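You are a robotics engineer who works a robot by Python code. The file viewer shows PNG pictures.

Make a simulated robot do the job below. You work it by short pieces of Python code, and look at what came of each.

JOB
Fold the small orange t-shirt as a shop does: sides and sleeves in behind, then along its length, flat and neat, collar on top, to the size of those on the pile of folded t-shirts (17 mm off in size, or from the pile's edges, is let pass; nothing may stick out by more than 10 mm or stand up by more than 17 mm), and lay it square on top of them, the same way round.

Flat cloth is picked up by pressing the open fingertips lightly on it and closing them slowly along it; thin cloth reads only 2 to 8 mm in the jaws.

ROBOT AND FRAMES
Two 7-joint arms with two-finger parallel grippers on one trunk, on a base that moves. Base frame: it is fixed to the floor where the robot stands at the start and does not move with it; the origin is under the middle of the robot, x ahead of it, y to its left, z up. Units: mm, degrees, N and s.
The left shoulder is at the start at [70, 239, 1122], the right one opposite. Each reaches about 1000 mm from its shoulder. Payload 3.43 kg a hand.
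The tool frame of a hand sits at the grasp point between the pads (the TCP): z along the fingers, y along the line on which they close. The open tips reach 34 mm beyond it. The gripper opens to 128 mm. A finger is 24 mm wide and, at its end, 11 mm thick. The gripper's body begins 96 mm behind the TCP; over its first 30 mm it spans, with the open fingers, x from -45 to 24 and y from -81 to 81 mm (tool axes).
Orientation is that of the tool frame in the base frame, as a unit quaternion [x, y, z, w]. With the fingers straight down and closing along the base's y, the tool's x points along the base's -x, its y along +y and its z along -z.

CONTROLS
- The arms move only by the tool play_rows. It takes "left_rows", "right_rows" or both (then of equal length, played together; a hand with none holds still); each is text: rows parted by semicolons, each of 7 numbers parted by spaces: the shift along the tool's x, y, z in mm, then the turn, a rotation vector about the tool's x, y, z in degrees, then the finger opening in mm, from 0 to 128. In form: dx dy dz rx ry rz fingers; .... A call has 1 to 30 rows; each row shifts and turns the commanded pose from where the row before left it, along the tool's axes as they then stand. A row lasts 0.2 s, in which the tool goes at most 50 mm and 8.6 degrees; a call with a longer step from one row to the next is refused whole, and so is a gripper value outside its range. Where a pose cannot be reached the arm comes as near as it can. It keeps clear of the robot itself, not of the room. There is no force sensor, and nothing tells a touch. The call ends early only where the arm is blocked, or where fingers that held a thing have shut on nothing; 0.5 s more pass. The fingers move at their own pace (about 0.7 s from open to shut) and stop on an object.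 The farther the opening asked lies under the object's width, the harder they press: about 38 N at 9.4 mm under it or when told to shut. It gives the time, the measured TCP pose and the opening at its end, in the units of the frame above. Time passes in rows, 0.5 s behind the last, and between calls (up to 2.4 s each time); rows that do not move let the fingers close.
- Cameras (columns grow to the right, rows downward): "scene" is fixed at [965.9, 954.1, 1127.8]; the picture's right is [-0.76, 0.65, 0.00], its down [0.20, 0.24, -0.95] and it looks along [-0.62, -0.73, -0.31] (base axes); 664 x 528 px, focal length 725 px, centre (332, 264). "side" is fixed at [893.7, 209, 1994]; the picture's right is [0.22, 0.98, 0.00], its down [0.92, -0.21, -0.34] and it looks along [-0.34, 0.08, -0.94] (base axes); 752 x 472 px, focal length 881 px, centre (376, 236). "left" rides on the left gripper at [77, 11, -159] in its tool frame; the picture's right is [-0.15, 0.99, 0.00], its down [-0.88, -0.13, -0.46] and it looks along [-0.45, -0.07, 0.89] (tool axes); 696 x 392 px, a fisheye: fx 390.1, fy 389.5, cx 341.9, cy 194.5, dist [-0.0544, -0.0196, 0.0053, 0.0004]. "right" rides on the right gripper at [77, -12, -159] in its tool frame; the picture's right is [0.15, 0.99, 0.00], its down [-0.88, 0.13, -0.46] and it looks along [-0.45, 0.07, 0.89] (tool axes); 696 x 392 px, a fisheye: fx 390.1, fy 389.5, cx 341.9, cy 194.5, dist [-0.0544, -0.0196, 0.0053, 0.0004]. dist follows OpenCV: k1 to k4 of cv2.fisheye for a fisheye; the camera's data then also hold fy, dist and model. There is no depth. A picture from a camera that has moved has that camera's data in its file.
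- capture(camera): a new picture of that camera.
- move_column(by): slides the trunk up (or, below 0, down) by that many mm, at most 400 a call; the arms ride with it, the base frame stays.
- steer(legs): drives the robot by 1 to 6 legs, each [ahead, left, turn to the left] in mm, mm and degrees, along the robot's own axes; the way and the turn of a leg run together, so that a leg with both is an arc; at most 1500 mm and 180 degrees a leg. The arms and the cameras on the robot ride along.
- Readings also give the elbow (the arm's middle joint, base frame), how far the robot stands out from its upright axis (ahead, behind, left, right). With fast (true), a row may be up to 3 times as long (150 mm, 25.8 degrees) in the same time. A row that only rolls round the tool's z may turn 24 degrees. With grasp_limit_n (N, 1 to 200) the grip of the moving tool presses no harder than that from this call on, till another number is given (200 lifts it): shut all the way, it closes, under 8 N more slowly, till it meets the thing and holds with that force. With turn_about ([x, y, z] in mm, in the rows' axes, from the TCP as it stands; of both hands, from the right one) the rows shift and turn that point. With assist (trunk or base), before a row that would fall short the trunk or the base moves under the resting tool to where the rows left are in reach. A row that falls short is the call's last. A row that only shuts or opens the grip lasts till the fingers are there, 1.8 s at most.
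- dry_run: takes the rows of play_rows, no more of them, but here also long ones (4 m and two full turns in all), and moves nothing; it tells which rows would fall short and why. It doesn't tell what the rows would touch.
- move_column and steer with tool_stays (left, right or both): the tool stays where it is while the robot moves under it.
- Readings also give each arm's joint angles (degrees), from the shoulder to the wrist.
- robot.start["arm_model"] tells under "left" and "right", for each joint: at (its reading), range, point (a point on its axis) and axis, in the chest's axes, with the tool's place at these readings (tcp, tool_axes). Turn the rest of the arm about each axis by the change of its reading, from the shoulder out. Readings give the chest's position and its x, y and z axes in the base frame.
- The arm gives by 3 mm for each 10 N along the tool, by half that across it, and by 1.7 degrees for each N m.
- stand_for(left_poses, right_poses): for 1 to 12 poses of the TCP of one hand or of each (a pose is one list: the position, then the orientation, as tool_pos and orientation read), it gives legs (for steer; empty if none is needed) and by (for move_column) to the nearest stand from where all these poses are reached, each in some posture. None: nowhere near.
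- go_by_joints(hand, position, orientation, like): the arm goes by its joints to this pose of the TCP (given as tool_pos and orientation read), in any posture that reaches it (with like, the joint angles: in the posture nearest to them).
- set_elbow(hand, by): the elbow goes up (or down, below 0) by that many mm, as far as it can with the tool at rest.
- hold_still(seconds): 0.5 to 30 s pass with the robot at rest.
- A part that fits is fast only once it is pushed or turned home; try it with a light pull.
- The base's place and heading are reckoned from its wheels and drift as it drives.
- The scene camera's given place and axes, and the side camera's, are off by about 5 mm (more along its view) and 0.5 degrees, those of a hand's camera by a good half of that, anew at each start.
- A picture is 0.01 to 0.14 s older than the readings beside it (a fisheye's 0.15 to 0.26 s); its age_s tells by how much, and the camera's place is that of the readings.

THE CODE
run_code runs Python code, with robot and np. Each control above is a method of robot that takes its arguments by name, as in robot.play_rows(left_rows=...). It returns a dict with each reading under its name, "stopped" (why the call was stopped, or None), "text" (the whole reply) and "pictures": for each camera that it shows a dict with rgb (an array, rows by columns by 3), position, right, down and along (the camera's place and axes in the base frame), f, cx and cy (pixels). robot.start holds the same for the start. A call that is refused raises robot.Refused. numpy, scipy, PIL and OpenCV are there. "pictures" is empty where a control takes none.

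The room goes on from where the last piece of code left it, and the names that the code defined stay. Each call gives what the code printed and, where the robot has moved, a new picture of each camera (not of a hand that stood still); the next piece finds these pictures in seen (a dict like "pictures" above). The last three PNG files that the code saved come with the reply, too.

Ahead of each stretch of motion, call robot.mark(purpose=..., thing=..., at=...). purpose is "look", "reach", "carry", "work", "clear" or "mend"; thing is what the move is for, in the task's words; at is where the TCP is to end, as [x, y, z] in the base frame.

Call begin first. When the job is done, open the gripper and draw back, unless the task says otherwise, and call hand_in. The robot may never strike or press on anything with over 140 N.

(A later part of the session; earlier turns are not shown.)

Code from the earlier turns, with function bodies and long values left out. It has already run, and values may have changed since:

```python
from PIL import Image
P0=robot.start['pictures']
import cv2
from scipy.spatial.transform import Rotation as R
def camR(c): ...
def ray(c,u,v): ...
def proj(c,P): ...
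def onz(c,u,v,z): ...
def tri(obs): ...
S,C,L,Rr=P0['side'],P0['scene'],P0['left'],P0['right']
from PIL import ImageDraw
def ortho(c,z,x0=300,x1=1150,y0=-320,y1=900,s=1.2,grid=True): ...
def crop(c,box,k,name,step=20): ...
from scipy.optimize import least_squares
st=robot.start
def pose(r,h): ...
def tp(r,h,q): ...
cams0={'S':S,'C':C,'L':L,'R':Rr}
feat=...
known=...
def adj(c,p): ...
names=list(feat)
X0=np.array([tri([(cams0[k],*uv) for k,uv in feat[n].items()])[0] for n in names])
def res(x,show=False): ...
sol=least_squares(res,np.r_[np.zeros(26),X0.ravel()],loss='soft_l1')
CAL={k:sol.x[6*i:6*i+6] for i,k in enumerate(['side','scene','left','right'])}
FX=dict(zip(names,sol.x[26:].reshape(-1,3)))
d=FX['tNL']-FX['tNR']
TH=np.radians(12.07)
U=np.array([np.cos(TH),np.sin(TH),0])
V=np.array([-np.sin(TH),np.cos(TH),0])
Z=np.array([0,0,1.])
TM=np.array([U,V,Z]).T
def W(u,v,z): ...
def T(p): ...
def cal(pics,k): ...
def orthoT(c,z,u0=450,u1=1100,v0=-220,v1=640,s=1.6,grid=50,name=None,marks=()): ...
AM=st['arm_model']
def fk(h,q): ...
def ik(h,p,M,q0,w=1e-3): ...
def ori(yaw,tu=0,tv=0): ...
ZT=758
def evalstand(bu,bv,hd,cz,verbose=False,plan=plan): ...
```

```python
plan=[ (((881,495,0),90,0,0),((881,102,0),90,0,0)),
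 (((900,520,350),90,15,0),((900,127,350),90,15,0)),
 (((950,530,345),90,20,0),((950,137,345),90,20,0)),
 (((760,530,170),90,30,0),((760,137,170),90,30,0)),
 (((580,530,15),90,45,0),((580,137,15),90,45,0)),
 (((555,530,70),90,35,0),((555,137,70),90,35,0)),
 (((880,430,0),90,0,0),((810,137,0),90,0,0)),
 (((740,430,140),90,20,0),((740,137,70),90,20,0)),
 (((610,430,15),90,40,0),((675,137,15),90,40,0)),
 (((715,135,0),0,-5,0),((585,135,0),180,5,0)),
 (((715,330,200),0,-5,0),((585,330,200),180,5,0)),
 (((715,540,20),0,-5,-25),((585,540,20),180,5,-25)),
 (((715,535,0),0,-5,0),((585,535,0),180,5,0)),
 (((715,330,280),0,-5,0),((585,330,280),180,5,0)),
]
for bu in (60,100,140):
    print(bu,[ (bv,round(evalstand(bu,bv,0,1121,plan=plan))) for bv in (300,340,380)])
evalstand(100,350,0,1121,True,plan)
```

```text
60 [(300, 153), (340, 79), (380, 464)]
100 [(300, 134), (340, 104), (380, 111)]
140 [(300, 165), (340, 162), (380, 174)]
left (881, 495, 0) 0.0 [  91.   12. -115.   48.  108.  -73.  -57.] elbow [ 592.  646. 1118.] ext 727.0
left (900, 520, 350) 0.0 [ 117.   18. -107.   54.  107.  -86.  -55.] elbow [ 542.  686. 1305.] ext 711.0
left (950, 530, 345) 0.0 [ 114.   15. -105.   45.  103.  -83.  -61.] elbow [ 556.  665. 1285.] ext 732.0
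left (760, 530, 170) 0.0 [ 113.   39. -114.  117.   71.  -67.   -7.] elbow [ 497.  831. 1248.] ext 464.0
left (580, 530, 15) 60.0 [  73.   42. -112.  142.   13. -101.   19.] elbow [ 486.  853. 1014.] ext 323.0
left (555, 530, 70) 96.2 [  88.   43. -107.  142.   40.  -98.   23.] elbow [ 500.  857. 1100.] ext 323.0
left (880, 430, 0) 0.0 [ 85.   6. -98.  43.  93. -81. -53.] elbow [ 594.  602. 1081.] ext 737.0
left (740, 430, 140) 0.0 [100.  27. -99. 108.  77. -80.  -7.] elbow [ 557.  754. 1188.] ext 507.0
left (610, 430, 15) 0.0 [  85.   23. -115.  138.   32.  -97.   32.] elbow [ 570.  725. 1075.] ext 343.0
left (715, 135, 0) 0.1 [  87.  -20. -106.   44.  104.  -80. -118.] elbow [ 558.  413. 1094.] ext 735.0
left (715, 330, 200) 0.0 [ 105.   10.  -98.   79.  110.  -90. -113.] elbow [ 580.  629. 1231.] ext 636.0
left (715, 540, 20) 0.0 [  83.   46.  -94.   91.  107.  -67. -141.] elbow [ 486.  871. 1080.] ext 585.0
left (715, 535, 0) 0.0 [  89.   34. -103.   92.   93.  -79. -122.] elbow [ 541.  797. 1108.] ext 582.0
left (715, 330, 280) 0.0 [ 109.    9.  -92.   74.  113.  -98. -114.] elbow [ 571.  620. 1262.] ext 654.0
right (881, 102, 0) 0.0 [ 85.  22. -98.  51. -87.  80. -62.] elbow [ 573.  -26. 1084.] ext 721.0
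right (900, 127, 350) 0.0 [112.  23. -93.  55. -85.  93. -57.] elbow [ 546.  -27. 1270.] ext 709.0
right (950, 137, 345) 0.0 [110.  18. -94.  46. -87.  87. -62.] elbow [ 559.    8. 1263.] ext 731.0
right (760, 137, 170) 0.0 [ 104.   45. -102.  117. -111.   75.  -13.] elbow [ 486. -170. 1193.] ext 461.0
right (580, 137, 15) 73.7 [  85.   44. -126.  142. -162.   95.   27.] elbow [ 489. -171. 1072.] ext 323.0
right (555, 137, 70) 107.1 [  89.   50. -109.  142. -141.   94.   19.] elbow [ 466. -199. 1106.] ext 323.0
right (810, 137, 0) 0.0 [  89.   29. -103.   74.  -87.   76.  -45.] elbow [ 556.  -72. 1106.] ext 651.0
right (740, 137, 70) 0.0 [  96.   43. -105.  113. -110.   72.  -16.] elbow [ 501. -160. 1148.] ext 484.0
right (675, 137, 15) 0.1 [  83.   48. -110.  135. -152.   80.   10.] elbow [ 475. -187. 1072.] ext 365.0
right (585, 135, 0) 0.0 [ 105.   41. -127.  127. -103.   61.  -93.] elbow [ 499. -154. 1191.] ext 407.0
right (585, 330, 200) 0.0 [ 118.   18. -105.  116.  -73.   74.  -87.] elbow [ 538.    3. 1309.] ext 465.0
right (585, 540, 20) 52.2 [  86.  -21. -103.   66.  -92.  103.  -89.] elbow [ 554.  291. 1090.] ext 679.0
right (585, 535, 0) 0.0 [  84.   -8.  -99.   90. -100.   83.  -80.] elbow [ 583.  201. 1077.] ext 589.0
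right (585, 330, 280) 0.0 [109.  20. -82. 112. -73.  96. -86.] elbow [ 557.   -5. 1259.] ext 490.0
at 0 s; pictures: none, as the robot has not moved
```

```python
uf=605
plan=[ (((881,495,0),90,0,0),((881,102,0),90,0,0)),
 (((930,520,350),90,25,0),((930,127,350),90,25,0)),
 (((uf+390,530,345),90,35,0),((uf+390,137,345),90,35,0)),
 (((uf+200,530,170),90,35,0),((uf+200,137,170),90,35,0)),
 (((uf+15,530,15),90,40,0),((uf+15,137,15),90,40,0)),
 (((uf-5,530,70),90,25,0),((uf-5,137,70),90,25,0)),
 (((uf+320,430,0),90,0,0),((uf+250,137,0),90,0,0)),
 (((uf+180,430,140),90,20,0),((uf+180,137,70),90,20,0)),
 (((uf+45,430,15),90,40,0),((uf+110,137,15),90,40,0)),
 (((uf+155,135,0),0,-5,0),((uf+22,135,0),180,5,0)),
 (((uf+155,330,200),0,-5,0),((uf+22,330,200),180,5,0)),
 (((uf+155,540,20),0,-5,-20),((uf+22,540,20),180,5,-20)),
 (((uf+155,535,0),0,-5,0),((uf+22,535,0),180,5,0)),
 (((uf+155,330,280),0,-5,0),((uf+22,330,280),180,5,0)),
]
for cz in (1121,1220,1300):
  for bu in (120,160):
    print(cz,bu,[ (bv,round(evalstand(bu,bv,0,cz,plan=plan))) for bv in (330,360)])
evalstand(140,345,0,1220,True,plan)
```

```text
1121 120 [(330, 52), (360, 58)]
1121 160 [(330, 82), (360, 88)]
1220 120 [(330, 495), (360, 468)]
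1220 160 [(330, 60), (360, 75)]
1300 120 [(330, 96), (360, 288)]
1300 160 [(330, 89), (360, 115)]
left (881, 495, 0) 0.0 [  85.   15. -118.   56.  103.  -64.  -51.] elbow [ 625.  663. 1171.] ext 707.0
left (930, 520, 350) 0.0 [ 114.   27. -112.   81.   93.  -68.  -37.] elbow [ 570.  751. 1374.] ext 627.0
left (995, 530, 345) 0.0 [ 110.   27. -110.   76.   82.  -61.  -36.] elbow [ 582.  748. 1347.] ext 644.0
left (805, 530, 170) 0.0 [ 100.   39. -116.  119.   50.  -66.    3.] elbow [ 553.  830. 1271.] ext 453.0
left (620, 530, 15) 0.0 [  72.   40. -124.  138.    8.  -89.   26.] elbow [ 531.  835. 1098.] ext 344.0
left (600, 530, 70) 2.7 [  77.   44. -108.  142.   38.  -87.   14.] elbow [ 524.  859. 1139.] ext 323.0
left (925, 430, 0) 0.1 [ 76.   0. -97.  27.  90. -75. -62.] elbow [ 622.  551. 1116.] ext 759.0
left (785, 430, 140) 0.0 [  90.   27. -101.  107.   67.  -76.   -6.] elbow [ 602.  749. 1218.] ext 514.0
left (650, 430, 15) 0.0 [  71.   25. -117.  130.   17.  -94.   27.] elbow [ 581.  736. 1078.] ext 393.0
left (760, 135, 0) 25.1 [  74.  -21.  -98.   31.   88.  -79. -125.] elbow [ 578.  399. 1109.] ext 755.0
left (760, 330, 200) 0.0 [  91.   11.  -92.   80.   97.  -91. -111.] elbow [ 633.  633. 1233.] ext 630.0
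left (760, 540, 20) 0.0 [  71.   41.  -89.   85.   96.  -68. -141.] elbow [ 531.  842. 1111.] ext 610.0
left (760, 535, 0) 0.0 [  76.   32.  -97.   85.   83.  -77. -126.] elbow [ 574.  782. 1124.] ext 611.0
left (760, 330, 280) 0.0 [  97.   11.  -88.   79.  101.  -96. -111.] elbow [ 630.  630. 1277.] ext 636.0
right (881, 102, 0) 0.0 [ 78.  25. -99.  58. -92.  72. -56.] elbow [ 597.  -51. 1131.] ext 701.0
right (930, 127, 350) 0.0 [104.  33. -93.  82. -98.  80. -40.] elbow [ 572. -103. 1310.] ext 624.0
right (995, 137, 345) 0.0 [ 102.   30.  -94.   77. -107.   70.  -40.] elbow [ 586.  -84. 1296.] ext 643.0
right (805, 137, 170) 0.0 [  90.   44. -102.  119. -131.   73.   -6.] elbow [ 534. -174. 1214.] ext 451.0
right (620, 137, 15) 59.3 [  69.   45. -119.  139. -162.   88.   20.] elbow [ 503. -179. 1089.] ext 337.0
right (600, 137, 70) 6.5 [  71.   49. -101.  142. -142.   88.    8.] elbow [ 495. -198. 1117.] ext 323.0
right (855, 137, 0) 0.0 [ 76.  26. -96.  67. -96.  74. -48.] elbow [ 594.  -55. 1124.] ext 677.0
right (785, 137, 70) 0.0 [  81.   41.  -99.  108. -121.   71.  -16.] elbow [ 543. -156. 1159.] ext 507.0
right (715, 137, 15) 13.7 [  65.   46. -104.  126. -162.   77.    7.] elbow [ 495. -183. 1080.] ext 413.0
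right (627, 135, 0) 0.0 [  93.   38. -129.  121. -115.   57.  -90.] elbow [ 559. -142. 1216.] ext 443.0
right (627, 330, 200) 0.0 [ 106.   17. -108.  118.  -87.   73.  -81.] elbow [ 611.    7. 1327.] ext 457.0
right (627, 540, 20) 33.1 [  74.  -21. -104.   63. -105.   97.  -91.] elbow [ 578.  286. 1108.] ext 687.0
right (627, 535, 0) 0.0 [  72.   -9. -101.   83. -111.   81.  -84.] elbow [ 603.  203. 1090.] ext 618.0
right (627, 330, 280) 0.0 [ 97.  19. -84. 116. -85.  95. -82.] elbow [ 618.   -6. 1276.] ext 466.0
at 0 s; pictures: none, as the robot has not moved
```

```python
def leg_to(cur,xy,hd):
    th=np.radians(hd-cur[2]); d=np.array(xy[:2])-np.array(cur[:2]); a=np.radians(cur[2])+th/2
    k=(th/2)/np.sin(th/2) if abs(th)>1e-6 else 1
    return [float(k*(np.cos(a)*d[0]+np.sin(a)*d[1])),float(k*(-np.sin(a)*d[0]+np.cos(a)*d[1])),float(np.degrees(th))]
leg=leg_to(st['robot x, y, heading'],W(135,330,0),12.07); print(leg)
robot.mark(purpose='reach',thing='orange t-shirt',at=[float(x) for x in W(881,495,792)])
r=robot.steer(legs=[leg]); print(r['text'])
```

```text
[97.11926925575317, 344.8237810909949, 11.97]
clock: 2.8
left_tool_pos: [367.4, 979.6, 1055.7]
left_orientation: [-0.106, 0.994, -0.002, 0.0]
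left_grip_width: 128.0
left_joint angles: [154.6, 81.6, -133.7, 108.8, 104.4, -106.6, 26.2]
left_elbow: [46.0, 1023.0, 1190.0]
right_tool_pos: [471.8, 508.2, 1062.4]
right_orientation: [-0.105, 0.995, -0.004, -0.002]
right_grip_width: 128.0
right_joint angles: [107.4, 7.9, -80.3, 108.1, -69.5, 95.9, -77.2]
right_elbow: [581.0, 190.0, 1256.0]
trunk travel left (down, up): [-602.0, 338.0]
robot x, y, heading: [61.7, 347.9, 12.1]
stands out: [560.0, 300.0, 740.0, 330.0]
chest position: [61.9, 354.6, 1121.4]
chest axes: [[0.978, 0.2086, -0.0034], [-0.2086, 0.978, -0.0028], [0.0027, 0.0034, 1.0]]
at 3 s; pictures: scene, right, left, side
```

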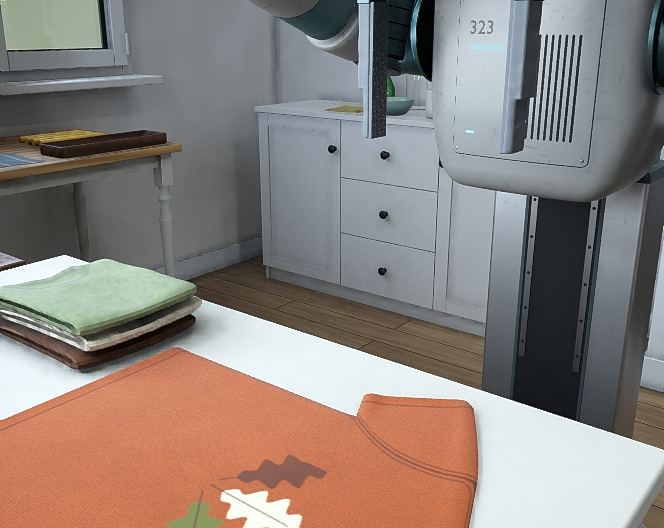

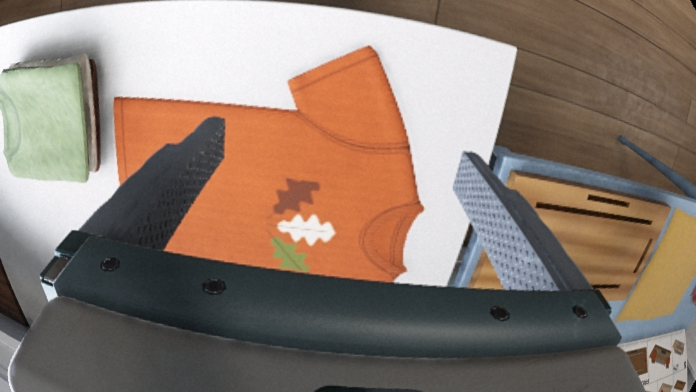

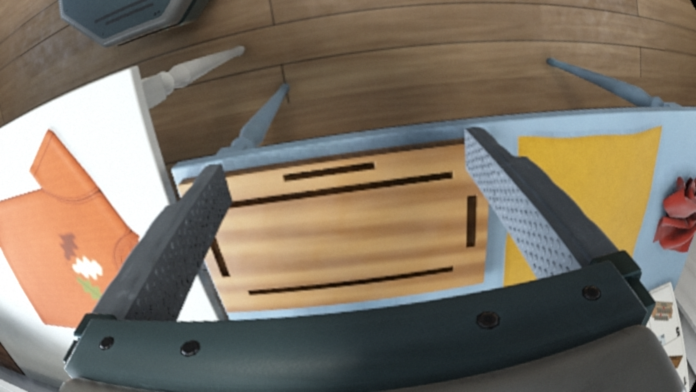

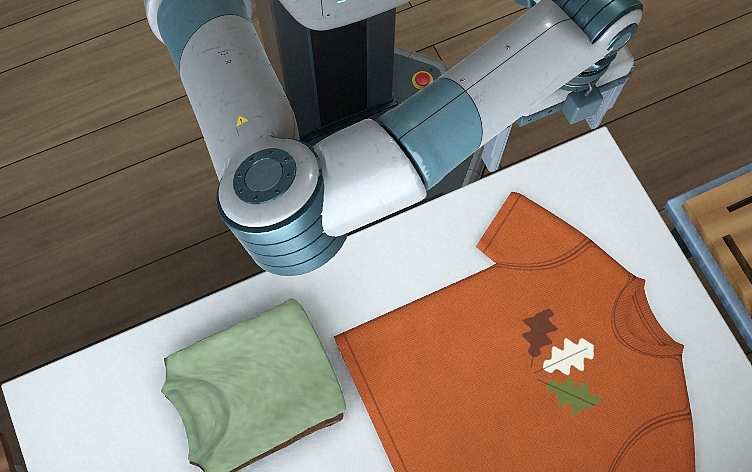

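```python
P1=dict(seen); r1=r
def orth_arr(c,z,u0,u1,v0,v1,s=1.):
    return np.array(orthoT(c,z,u0,u1,v0,v1,s,grid=0))
def feat_img(a):
    a=a.astype(np.float32); g=cv2.GaussianBlur(a[...,1],(0,0),1.5); return g-cv2.GaussianBlur(g,(0,0),8)
def match(c,ref,pt,half=22,srch=14,s=2.):
    u,v,z=pt
    A=feat_img(orth_arr(ref,z,u-half-20,u+half+20,v-half-20,v+half+20,s))[int(20*s):-int(20*s),int(20*s):-int(20*s)]
    B=feat_img(orth_arr(c,z,u-half-srch-20,u+half+srch+20,v-half-srch-20,v+half+srch+20,s))[int(20*s):-int(20*s),int(20*s):-int(20*s)]
    m=cv2.matchTemplate(B,A,cv2.TM_CCOEFF_NORMED); i,j=np.unravel_index(m.argmax(),m.shape)
    return np.array([i/s-srch,j/s-srch]),float(m.max())
S0=cal(P0,'side')
for n in ['hem','sltip','sllow','pit','colN','colF','shs','w2','tNL','pcolN']:
    print(n,T(FX[n]).round(),'R',match(cal(P1,'right'),S0,T(FX[n])),'L',match(cal(P1,'left'),S0,T(FX[n])))
im=Image.fromarray(P1['scene']['rgb']).resize((664*3,528*3),Image.BICUBIC); d=ImageDraw.Draw(im)
for sx in(-11.6,11.6):
  for sy in (-65.2,65.2):
    p=(proj(cal(P1,'scene'),tp(r1,'right',(sx,sy,34)))+.5)*3; d.ellipse([p[0]-2,p[1]-2,p[0]+2,p[1]+2],fill=(255,0,0))
im.crop((1000,250,1700,550)).resize((1400,600)).save('a.png')
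orthoT(cal(P1,'right'),762,450,1100,-220,640,1.6,name='b.png')
orthoT(cal(P1,'left'),762,450,1250,-220,640,1.4,name='c.png')
```

```text
hem [623.  86. 763.] R (array([-1.5,  0. ]), 0.8411619663238525) L (array([-14., -14.]), 0.0)
sltip [530. 424. 761.] R (array([-1.,  0.]), 0.9400142431259155) L (array([ 0.5, -4.5]), 0.8668145537376404)
sllow [586. 334. 765.] R (array([-3.,  1.]), 0.9221504926681519) L (array([-2. ,  1.5]), 0.7789243459701538)
pit [622. 350. 762.] R (array([-1.5,  0.5]), 0.9082262516021729) L (array([ 0.5, -1.5]), 0.800758421421051)
colN [735. 537. 761.] R (array([-2.,  0.]), 0.8988053202629089) L (array([-1. , -2.5]), 0.5153306126594543)
colF [844. 538. 761.] R (array([-2.5, -0.5]), 0.8559340834617615) L (array([-14. ,   5.5]), 0.24849775433540344)
shs [649. 496. 763.] R (array([-1.5,  0.5]), 0.9163668751716614) L (array([0., 0.]), 0.8265445828437805)
w2 [764. 388. 763.] R (array([-2.,  0.]), 0.9242731332778931) L (array([-1.5, -2. ]), 0.7823841571807861)
tNL [490. 613. 755.] R (array([-1.,  0.]), 0.8747726082801819) L (array([-1. ,  9.5]), 0.7785109281539917)
pcolN [ 606. -157.  811.] R (array([13.5, -5. ]), 0.1687266081571579) L (array([-14., -14.]), 0.0)
at 3 s; pictures: a.png, b.png, c.png
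```

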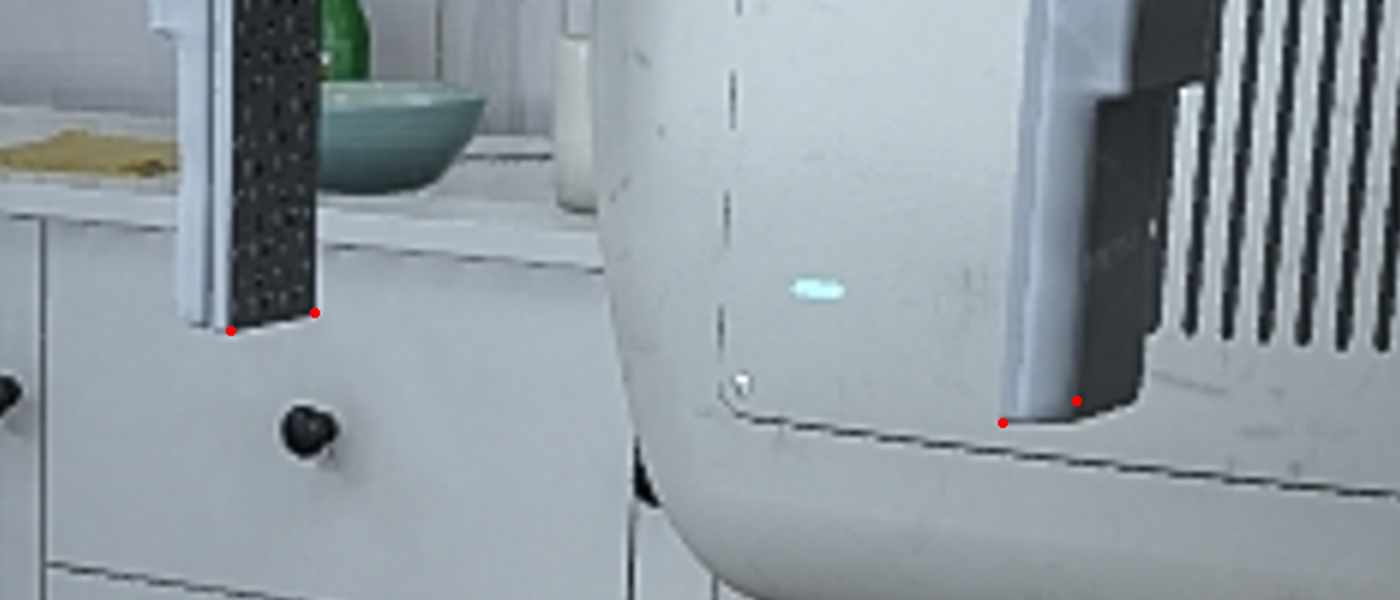

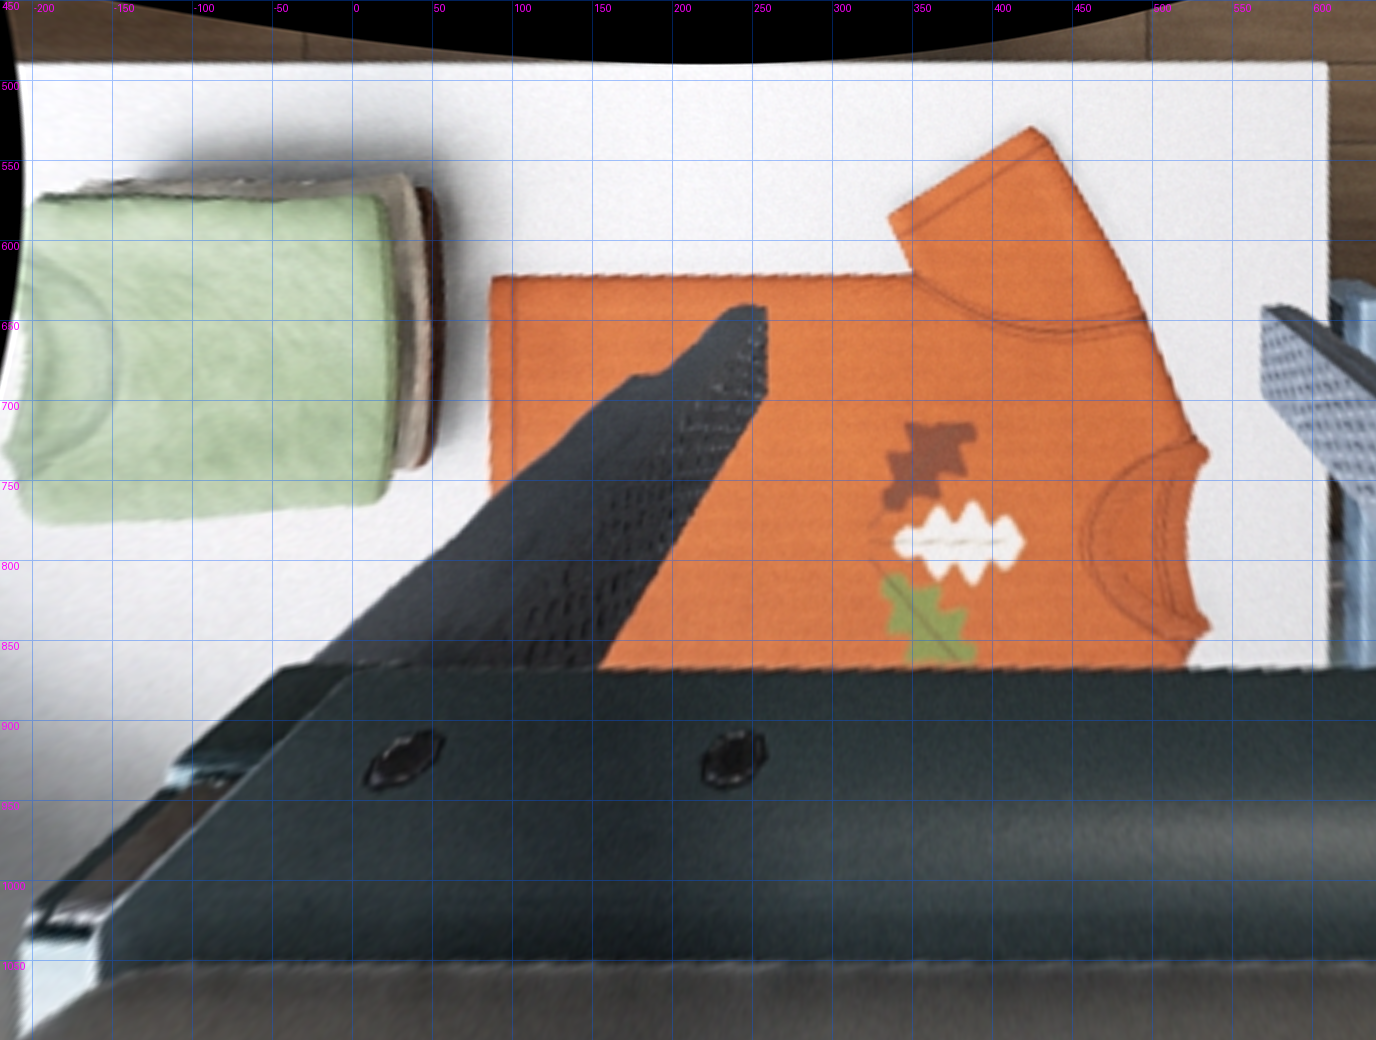

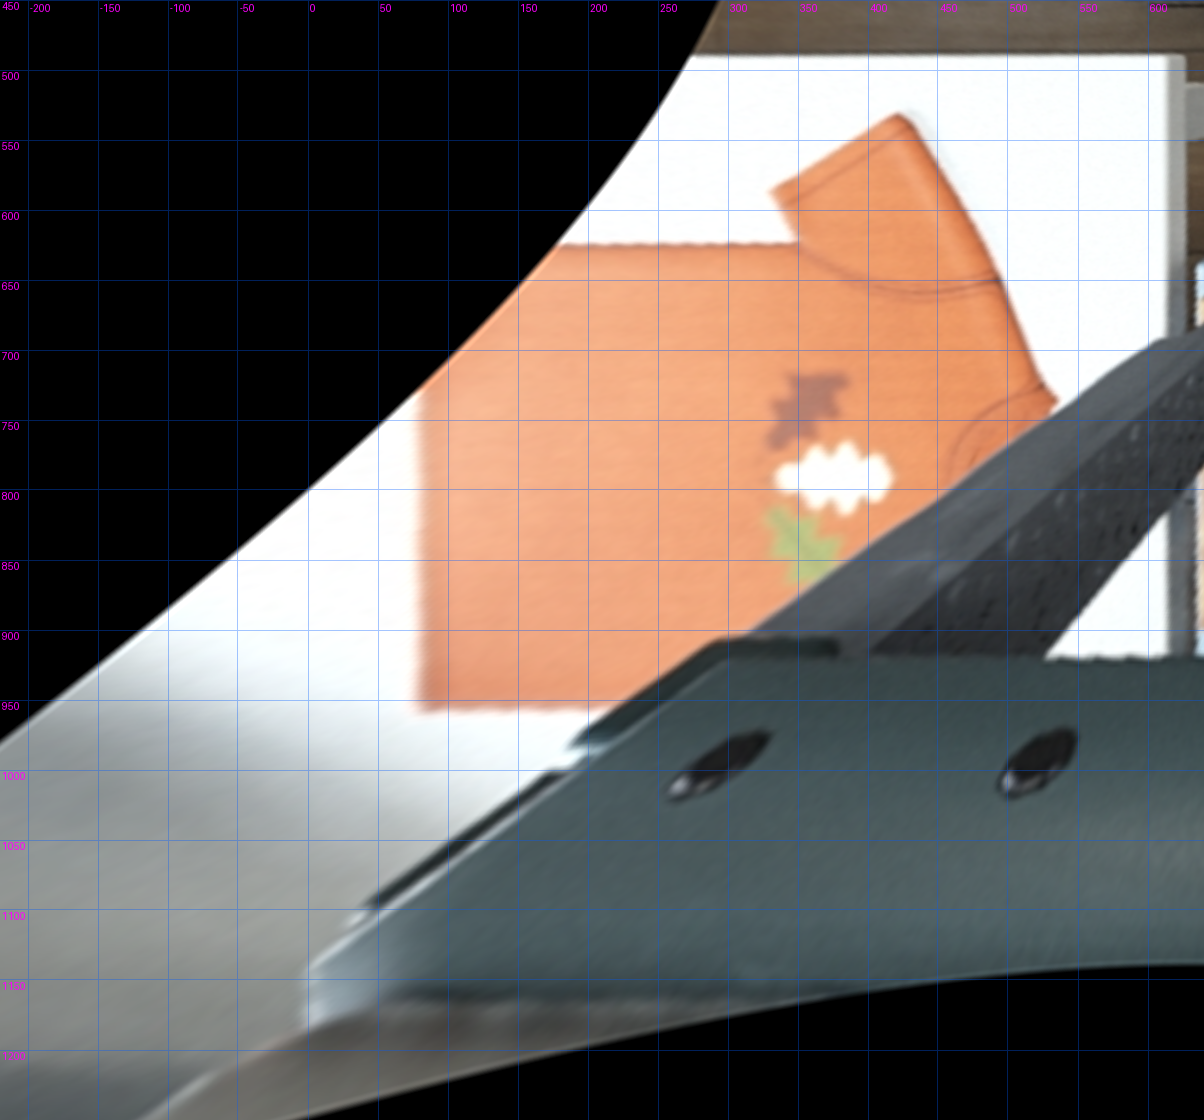

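```python
from scipy.interpolate import PchipInterpolator
ZT=758.
def tcp_of(s):  # s=(u,v,h,yaw,tu,tv,grip): fingertip centre in the table's axes
    M=TM@ori(s[3],s[4],s[5]); return W(s[0],s[1],ZT+s[2])-34*M[:,2],M
def state_of(r,h,yaw0):
    p,M=pose(r,h); tip=T(p+34*M[:,2]); Mt=TM.T@M
    f=lambda a:R.from_matrix(ori(*a)@Mt.T).as_rotvec()
    a=least_squares(f,[yaw0,0,0]).x
    return np.array([tip[0],tip[1],tip[2]-ZT,*a,r[h+'_grip_width']])
def rows_of(states):
    out=[]; p0,M0=tcp_of(states[0])
    for s in states[1:]:
        p,M=tcp_of(s); d=M0.T@(p-p0); rv=np.degrees(R.from_matrix(M0.T@M).as_rotvec())
        out.append([*d,*rv,min(128,max(0,s[6]))]); p0,M0=p,M
    return np.array(out)
def txt(rows): return '; '.join(' '.join(f'{x:.3f}' for x in r) for r in rows)
CUR={'left':state_of(r1,'left',180),'right':state_of(r1,'right',180)}
def path(way,speed=45,rot=8,ease=2,n=None):
    # way: dict hand -> list of states (after the current one); smooth common timing
    A={h:np.array([CUR[h]]+[np.array(w,float) for w in ws]) for h,ws in way.items()}
    K=len(next(iter(A.values()))); seg=np.zeros(K-1)
    for h,a in A.items():
        rr=rows_of(a); seg=np.maximum(seg,np.maximum(np.linalg.norm(rr[:,:3],axis=1)/speed,np.linalg.norm(rr[:,3:6],axis=1)/rot))
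    t=np.r_[0,np.cumsum(np.maximum(seg,.05))]
    N=n or int(np.ceil(t[-1]+ease))
    while True:
        i=np.arange(N)+.5; w=np.minimum(1,np.minimum(i,N-i)/max(ease,1e-3)); ts=np.r_[0,np.cumsum(w)]; ts*=t[-1]/ts[-1]
        out={h:PchipInterpolator(t,a,axis=0)(ts) for h,a in A.items()}
        ok=all(np.linalg.norm(rows_of(s)[:,:3],axis=1).max()<49.5 and np.linalg.norm(rows_of(s)[:,3:6],axis=1).max()<8.5 for s in out.values())
        if ok: return out
        N+=1
def report(r):
    print('stopped:',r['stopped'],'clock',r['clock'])
    for h in ('left','right'):
        if h+'_tool_pos' in r:
            s=state_of(r,h,CUR[h][3]); print(h,'meas',s.round(1),'err',(s-CUR[h])[:6].round(1),'q',r[h+'_joint angles'])
def dry(S_):
    r=robot.dry_run(**{h+'_rows':txt(rows_of(s)) for h,s in S_.items()}); print(r['text']); return r
def play(S_,**kw):
    global last
    N=len(next(iter(S_.values())))-1; assert N<=30,N
    r=robot.play_rows(**{h+'_rows':txt(rows_of(s)) for h,s in S_.items()},**kw)
    for h,s in S_.items(): CUR[h]=s[-1].copy()
    last=r; report(r); return r
def mark(p,thing,s): robot.mark(purpose=p,thing=thing,at=[round(float(x),1) for x in tcp_of(s)[0]])
print(CUR)
PA=path({'left':[(850,530,110,100,0,0,60),(881,495,25,90,0,0,50)],'right':[(850,125,110,100,0,0,60),(881,102,25,90,0,0,50)]})
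print(len(PA['left'])); dry(PA)
```

```text
{'left': array([ 5.64104450e+02,  8.80982783e+02,  2.63700272e+02,  1.80104064e+02,
       -2.38971027e-02, -2.28017453e-01,  1.28000000e+02]), 'right': array([ 5.67474005e+02,  3.98052649e+02,  2.70401359e+02,  1.79979025e+02,
       -2.76037330e-01, -4.31451480e-01,  1.28000000e+02])}
18
every row is in reach
at 3 s; pictures: scene, side
```

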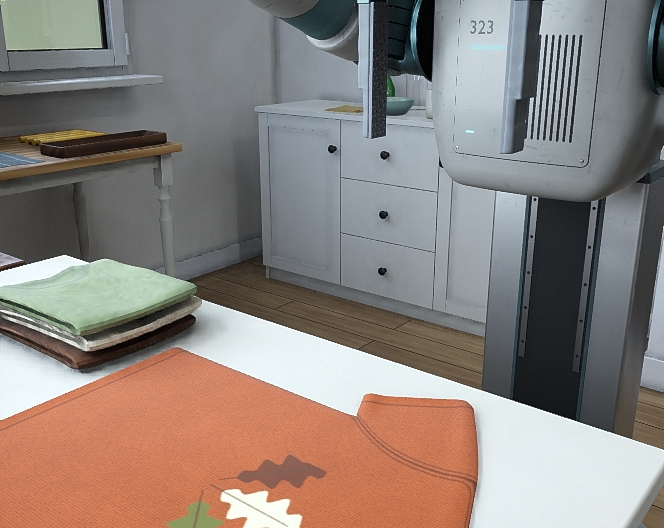

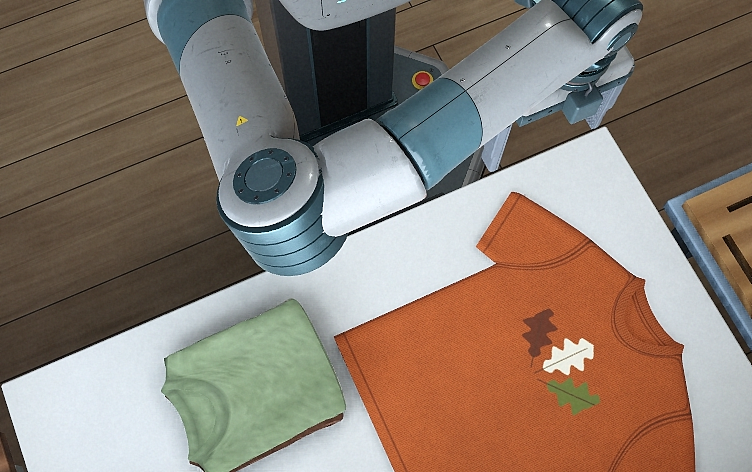

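```python
def dryw(way):
    S_={h:np.array([CUR[h]]+[np.array(w,float) for w in ws]) for h,ws in way.items()}
    return dry(S_)
uf=600
def both(u,h,tu,g,vl=530,vr=137): return (u,vl,h,90,tu,0,g),(u,vr,h,90,tu,0,g)
seq=[((850,530,110,100,0,0,60),(850,125,110,100,0,0,60)),both(881,0,0,50,495,102),both(900,200,10,0,510,117),both(uf+390,345,30,0),both(uf+200,170,35,0),both(uf+15,15,35,0),both(uf,70,25,40),
 ((uf+320,430,0,90,0,0,50),(uf+250,137,0,90,0,0,50)),((uf+180,430,140,90,20,0,0),(uf+180,137,70,90,20,0,0)),((uf+45,430,15,90,35,0,0),(uf+110,137,15,90,35,0,0))]
dryw({'left':[s[0] for s in seq],'right':[s[1] for s in seq]});
```

```text
left hand would fall short: row 6, 7 (row 6: joint 4 at its end (1 is at the shoulder); short by 44.0 mm and 0.0 degrees; another posture of the arm reaches the last pose; with assist the robot looks for a place from which the rows are in reach)
right hand would fall short: row 6, 7 (row 6: joint 4 at its end (1 is at the shoulder); short by 44.0 mm and 0.0 degrees; another posture of the arm reaches the last pose; with assist the robot looks for a place from which the rows are in reach)
at 3 s; pictures: scene, side
```

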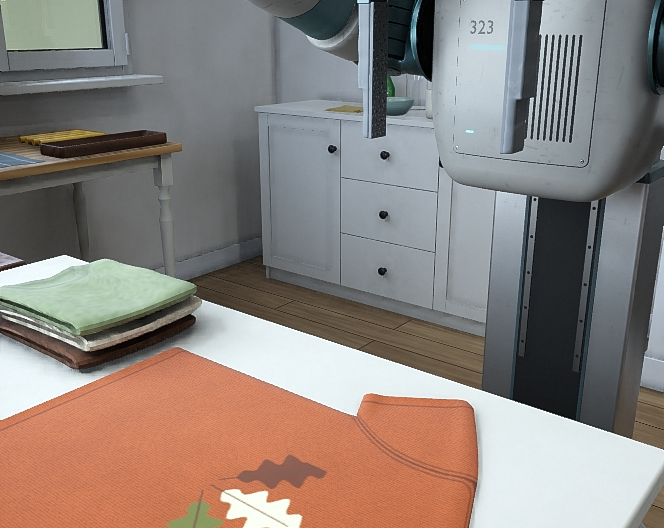

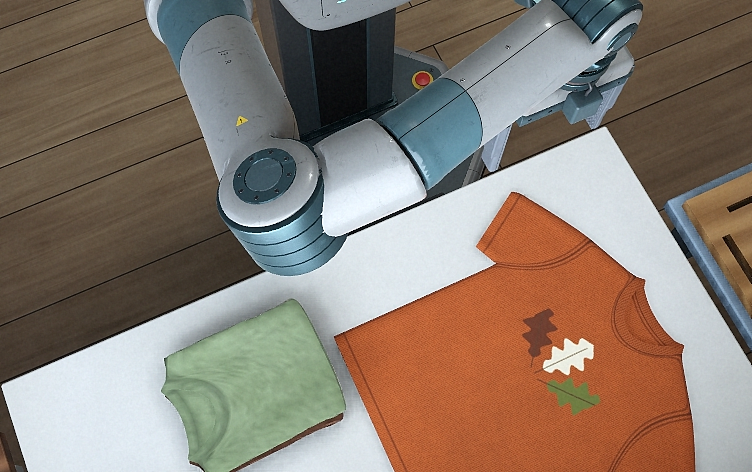

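```python
mark('reach','orange t-shirt',(881,495,0,90,0,0,50))
r=play(PA); print(r['chest position'])
```

```text
stopped: None clock 7.7
left meas [ 8.806e+02  4.947e+02  2.640e+01  8.990e+01 -1.000e-01  1.000e-01
  5.080e+01] err [-0.4 -0.3  1.4 -0.1 -0.1  0.1] q [96.8, 19.5, -115.7, 65.2, 106.1, -71.7, -48.4]
right meas [ 8.794e+02  1.002e+02  2.500e+01  9.000e+01 -1.000e-01  2.000e-01
  5.040e+01] err [-1.6 -1.8  0.   0.  -0.1  0.2] q [88.1, 28.1, -97.1, 66.6, -88.2, 81.8, -51.6]
[64.8, 351.7, 1120.2]
at 8 s; pictures: scene, right, left, side
```

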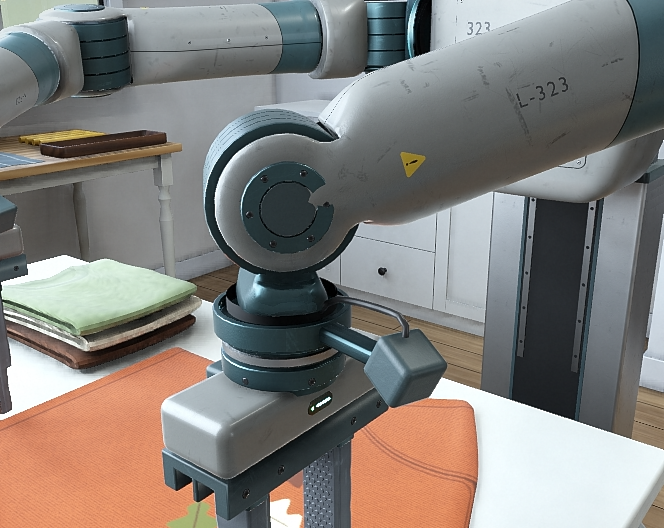

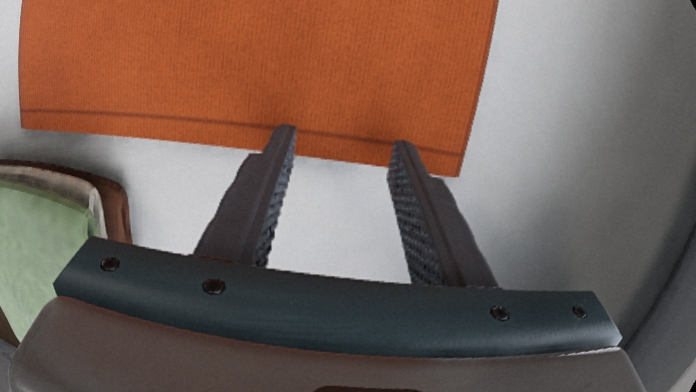

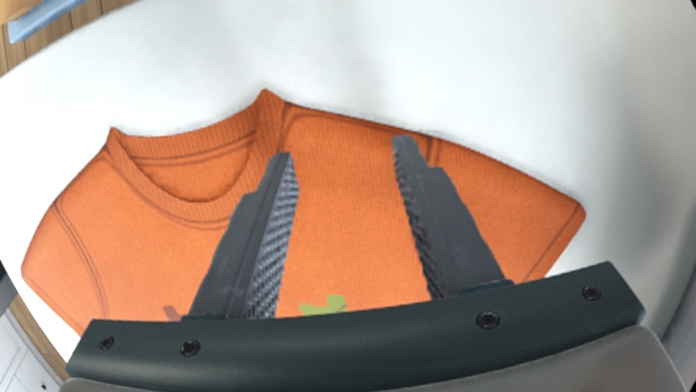

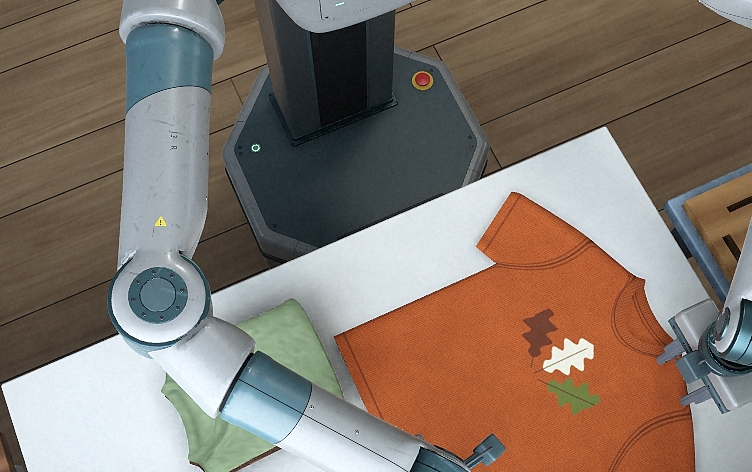

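```python
np.set_printoptions(suppress=True,linewidth=200)
P2=dict(seen); r2=r
orthoT(cal(P2,'left'),761,700,1070,400,570,4,grid=20,name='a.png',marks=[(881,495),(856,495),(906,495)])
orthoT(cal(P2,'right'),761,600,1000,50,200,3.5,grid=20,name='b.png',marks=[(881,102),(856,102),(906,102)])
crop(P2['left'],(80,70,460,240),4,'c.png')
for n,uv in (('colN',(110.5,127)),('colF',(263.5,88.5))):
    print(n,T(tri([(cal(P2,'left'),*uv),(S0,*feat[n]['S']),(cal(P0,'left'),*feat[n]['L'])])[0]))
print('hem',T(tri([(cal(P2,'right'),20.5,127.5),(S0,*feat['hem']['S']),(cal(P0,'right'),*feat['hem']['R'])])[0]))
```

```text
colN [734.70513207 537.34754946 762.3       ]
colF [842.97564759 537.7156103  762.1       ]
hem [622.42455588  86.86732546 763.        ]
at 8 s; pictures: a.png, b.png, c.png
```

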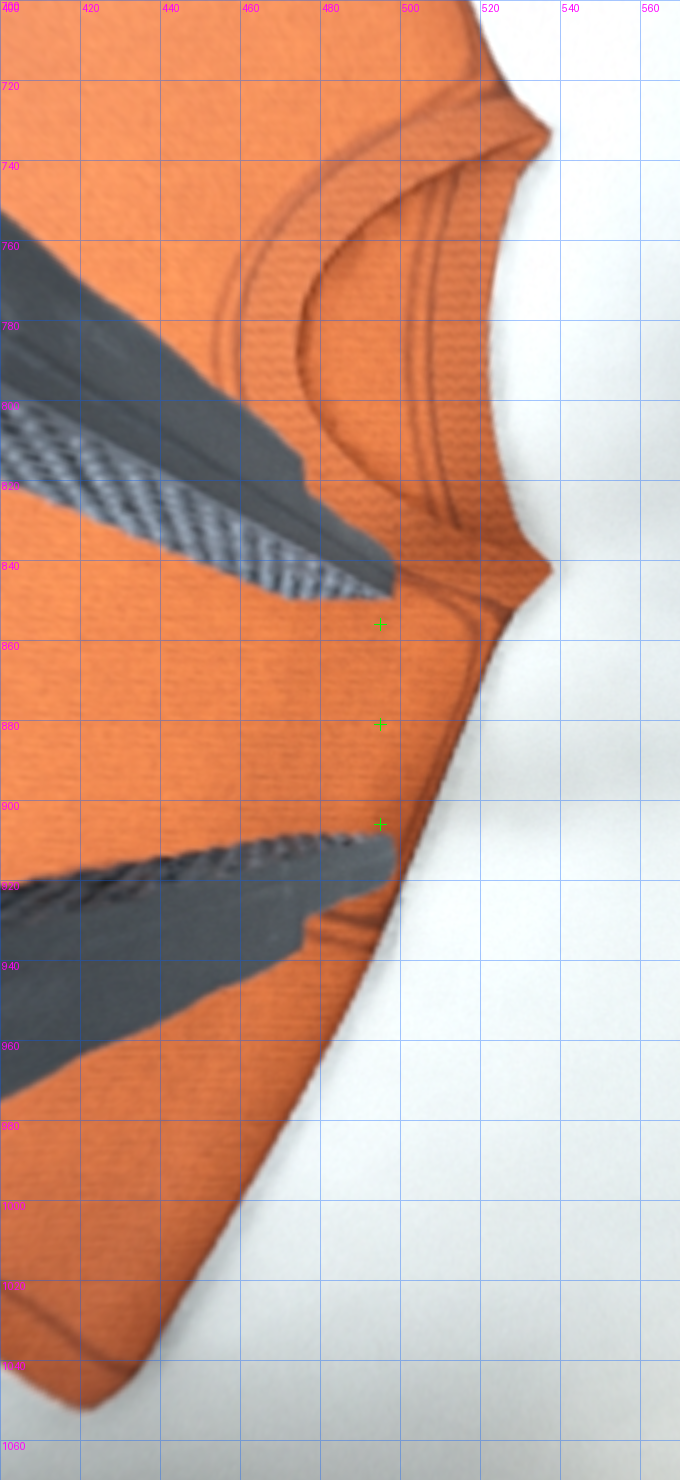

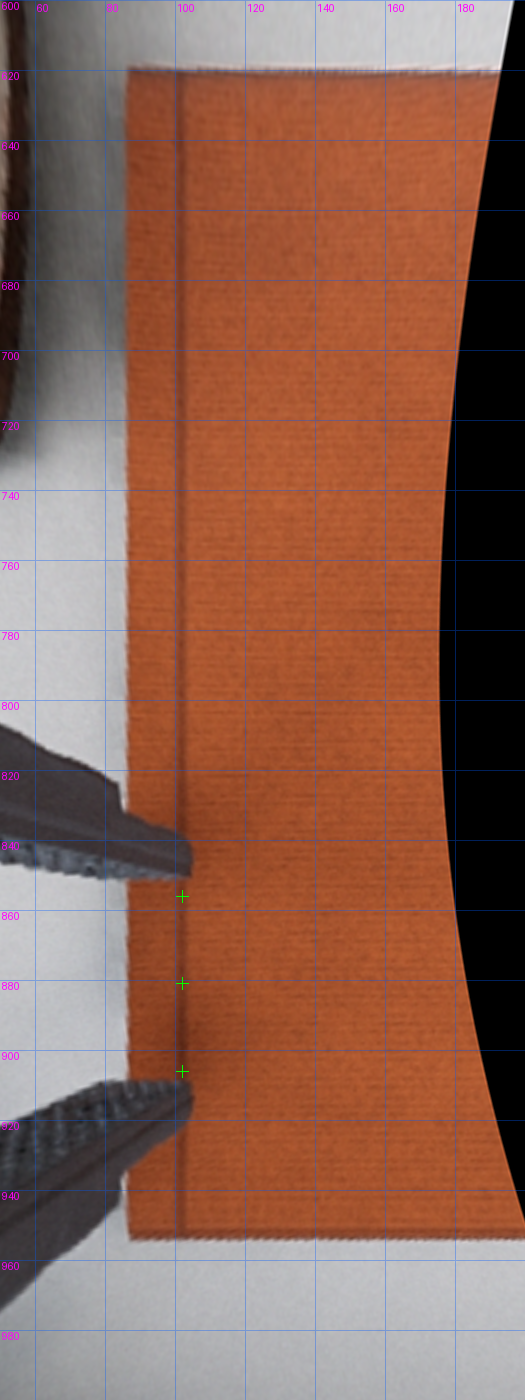

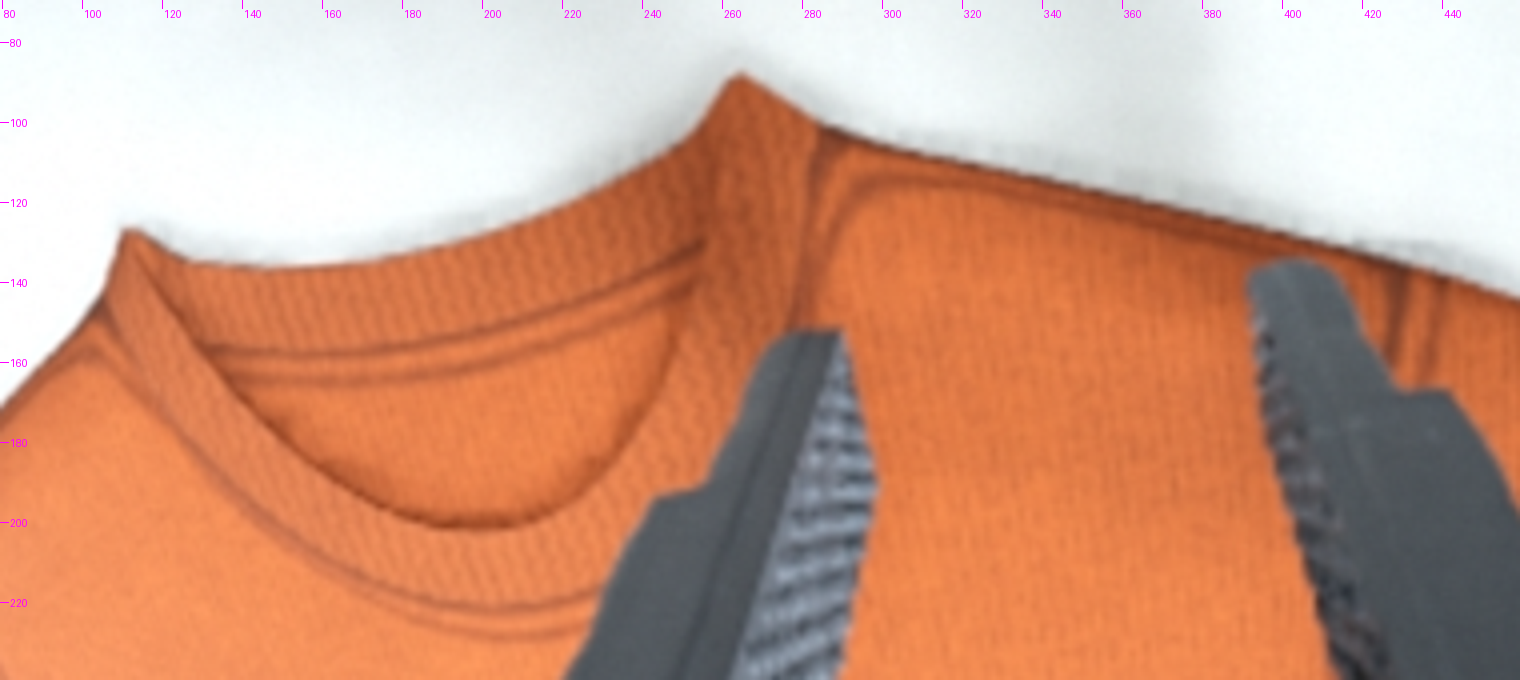

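```python
def seqs(way):  # explicit per-row states
    return {h:np.array([CUR[h]]+[np.array(w,float) for w in ws]) for h,ws in way.items()}
r=play(seqs({'left':[(880.5,495,h,90,0,0,50) for h in (14,6,2,0)],'right':[(881.5,103,h,90,0,0,50) for h in (14,6,2,0)]}))
```

```text
stopped: None clock 9.2
left meas [879.9 494.5   5.1  89.9  -0.2   0.   49.6] err [-0.6 -0.5  5.1 -0.1 -0.2  0. ] q [94.6, 19.2, -115.5, 64.1, 105.0, -70.6, -48.8]
right meas [880.1 101.6   4.   89.9  -0.1   0.2  50.4] err [-1.4 -1.4  4.  -0.1 -0.1  0.2] q [86.3, 27.4, -97.4, 65.2, -89.0, 80.2, -52.1]
at 9 s; pictures: scene, right, left, side
```

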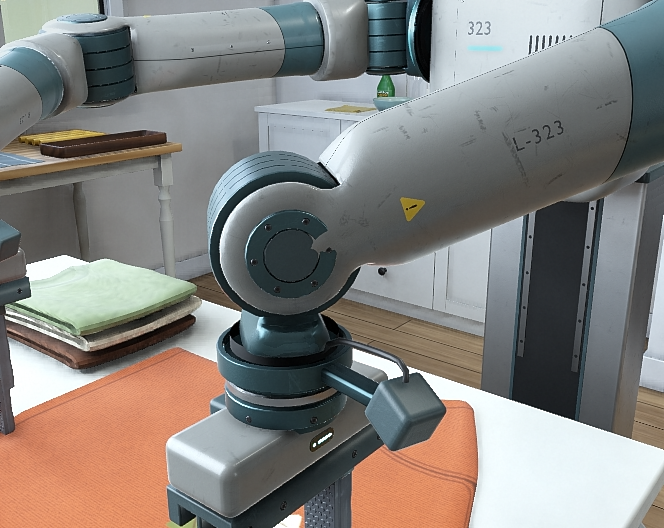

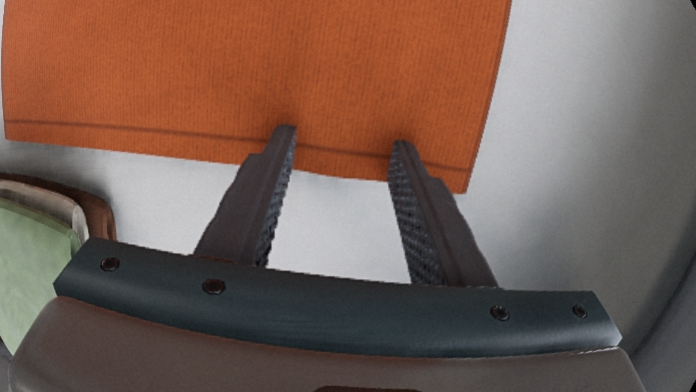

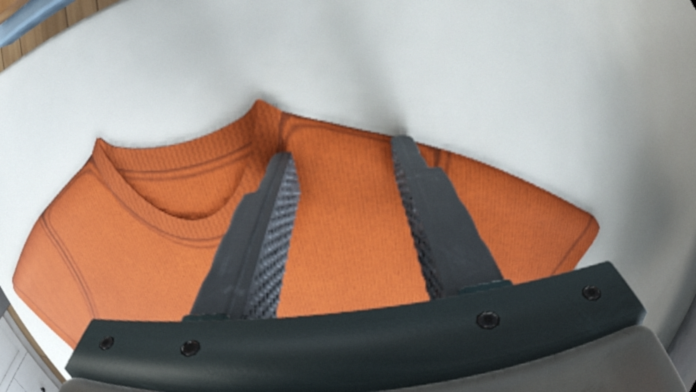

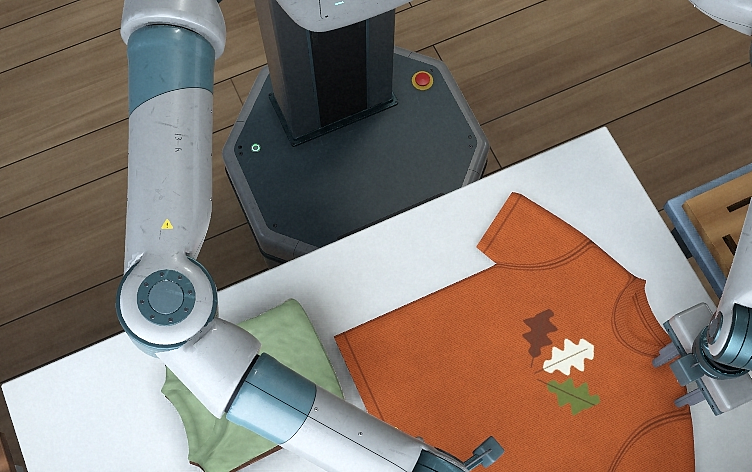

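```python
gs=[46,42,38,34,30,26,22,18,14,9,4,0,0]
r=play(seqs({'left':[(880.5,495,1,90,0,0,g) for g in gs],'right':[(881.5,103,1,90,0,0,g) for g in gs]}))
print(r['text'])
crop(r['pictures']['right'] if 'right' in r['pictures'] else robot.capture(camera='right')['pictures']['right'],(180,60,540,300),4,'a.png')
crop(r['pictures']['left'] if 'left' in r['pictures'] else robot.capture(camera='left')['pictures']['left'],(180,60,540,300),4,'b.png')
```

```text
stopped: None clock 22.8
left meas [880.  493.9   5.3  90.1   0.2  -0.    4.4] err [-0.5 -1.1  4.3  0.1  0.2 -0. ] q [94.6, 19.4, -115.4, 64.6, 104.6, -70.4, -48.0]
right meas [879.8 102.    4.2  90.    0.    0.3   4.4] err [-1.7 -1.   3.2  0.   0.   0.3] q [86.3, 27.5, -97.4, 65.6, -89.1, 80.1, -51.9]
clock: 22.8
left_tool_pos: [757.2, 667.0, 797.3]
left_orientation: [0.628, 0.778, 0.001, 0.001]
left_grip_width: 4.4
left_joint angles: [94.6, 19.4, -115.4, 64.6, 104.6, -70.4, -48.0]
left_elbow: [458.0, 797.0, 1140.0]
right_tool_pos: [839.0, 283.5, 796.2]
right_orientation: [0.629, 0.778, 0.002, -0.002]
right_grip_width: 4.4
right_joint angles: [86.3, 27.5, -97.4, 65.6, -89.1, 80.1, -51.9]
right_elbow: [598.0, 47.0, 1091.0]
left joints allow a turn about the tool's z of: [120.0, -230.0]
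right joints allow a turn about the tool's z of: [220.0, -120.0]
trunk travel left (down, up): [-602.0, 338.0]
robot x, y, heading: [61.7, 347.9, 12.1]
stands out: [820.0, 300.0, 440.0, 490.0]
chest position: [63.5, 351.4, 1120.3]
chest axes: [[0.9781, 0.2083, -0.0041], [-0.2083, 0.9781, 0.0003], [0.0041, 0.0006, 1.0]]
at 23 s; pictures: scene, right, left, side, a.png, b.png
```

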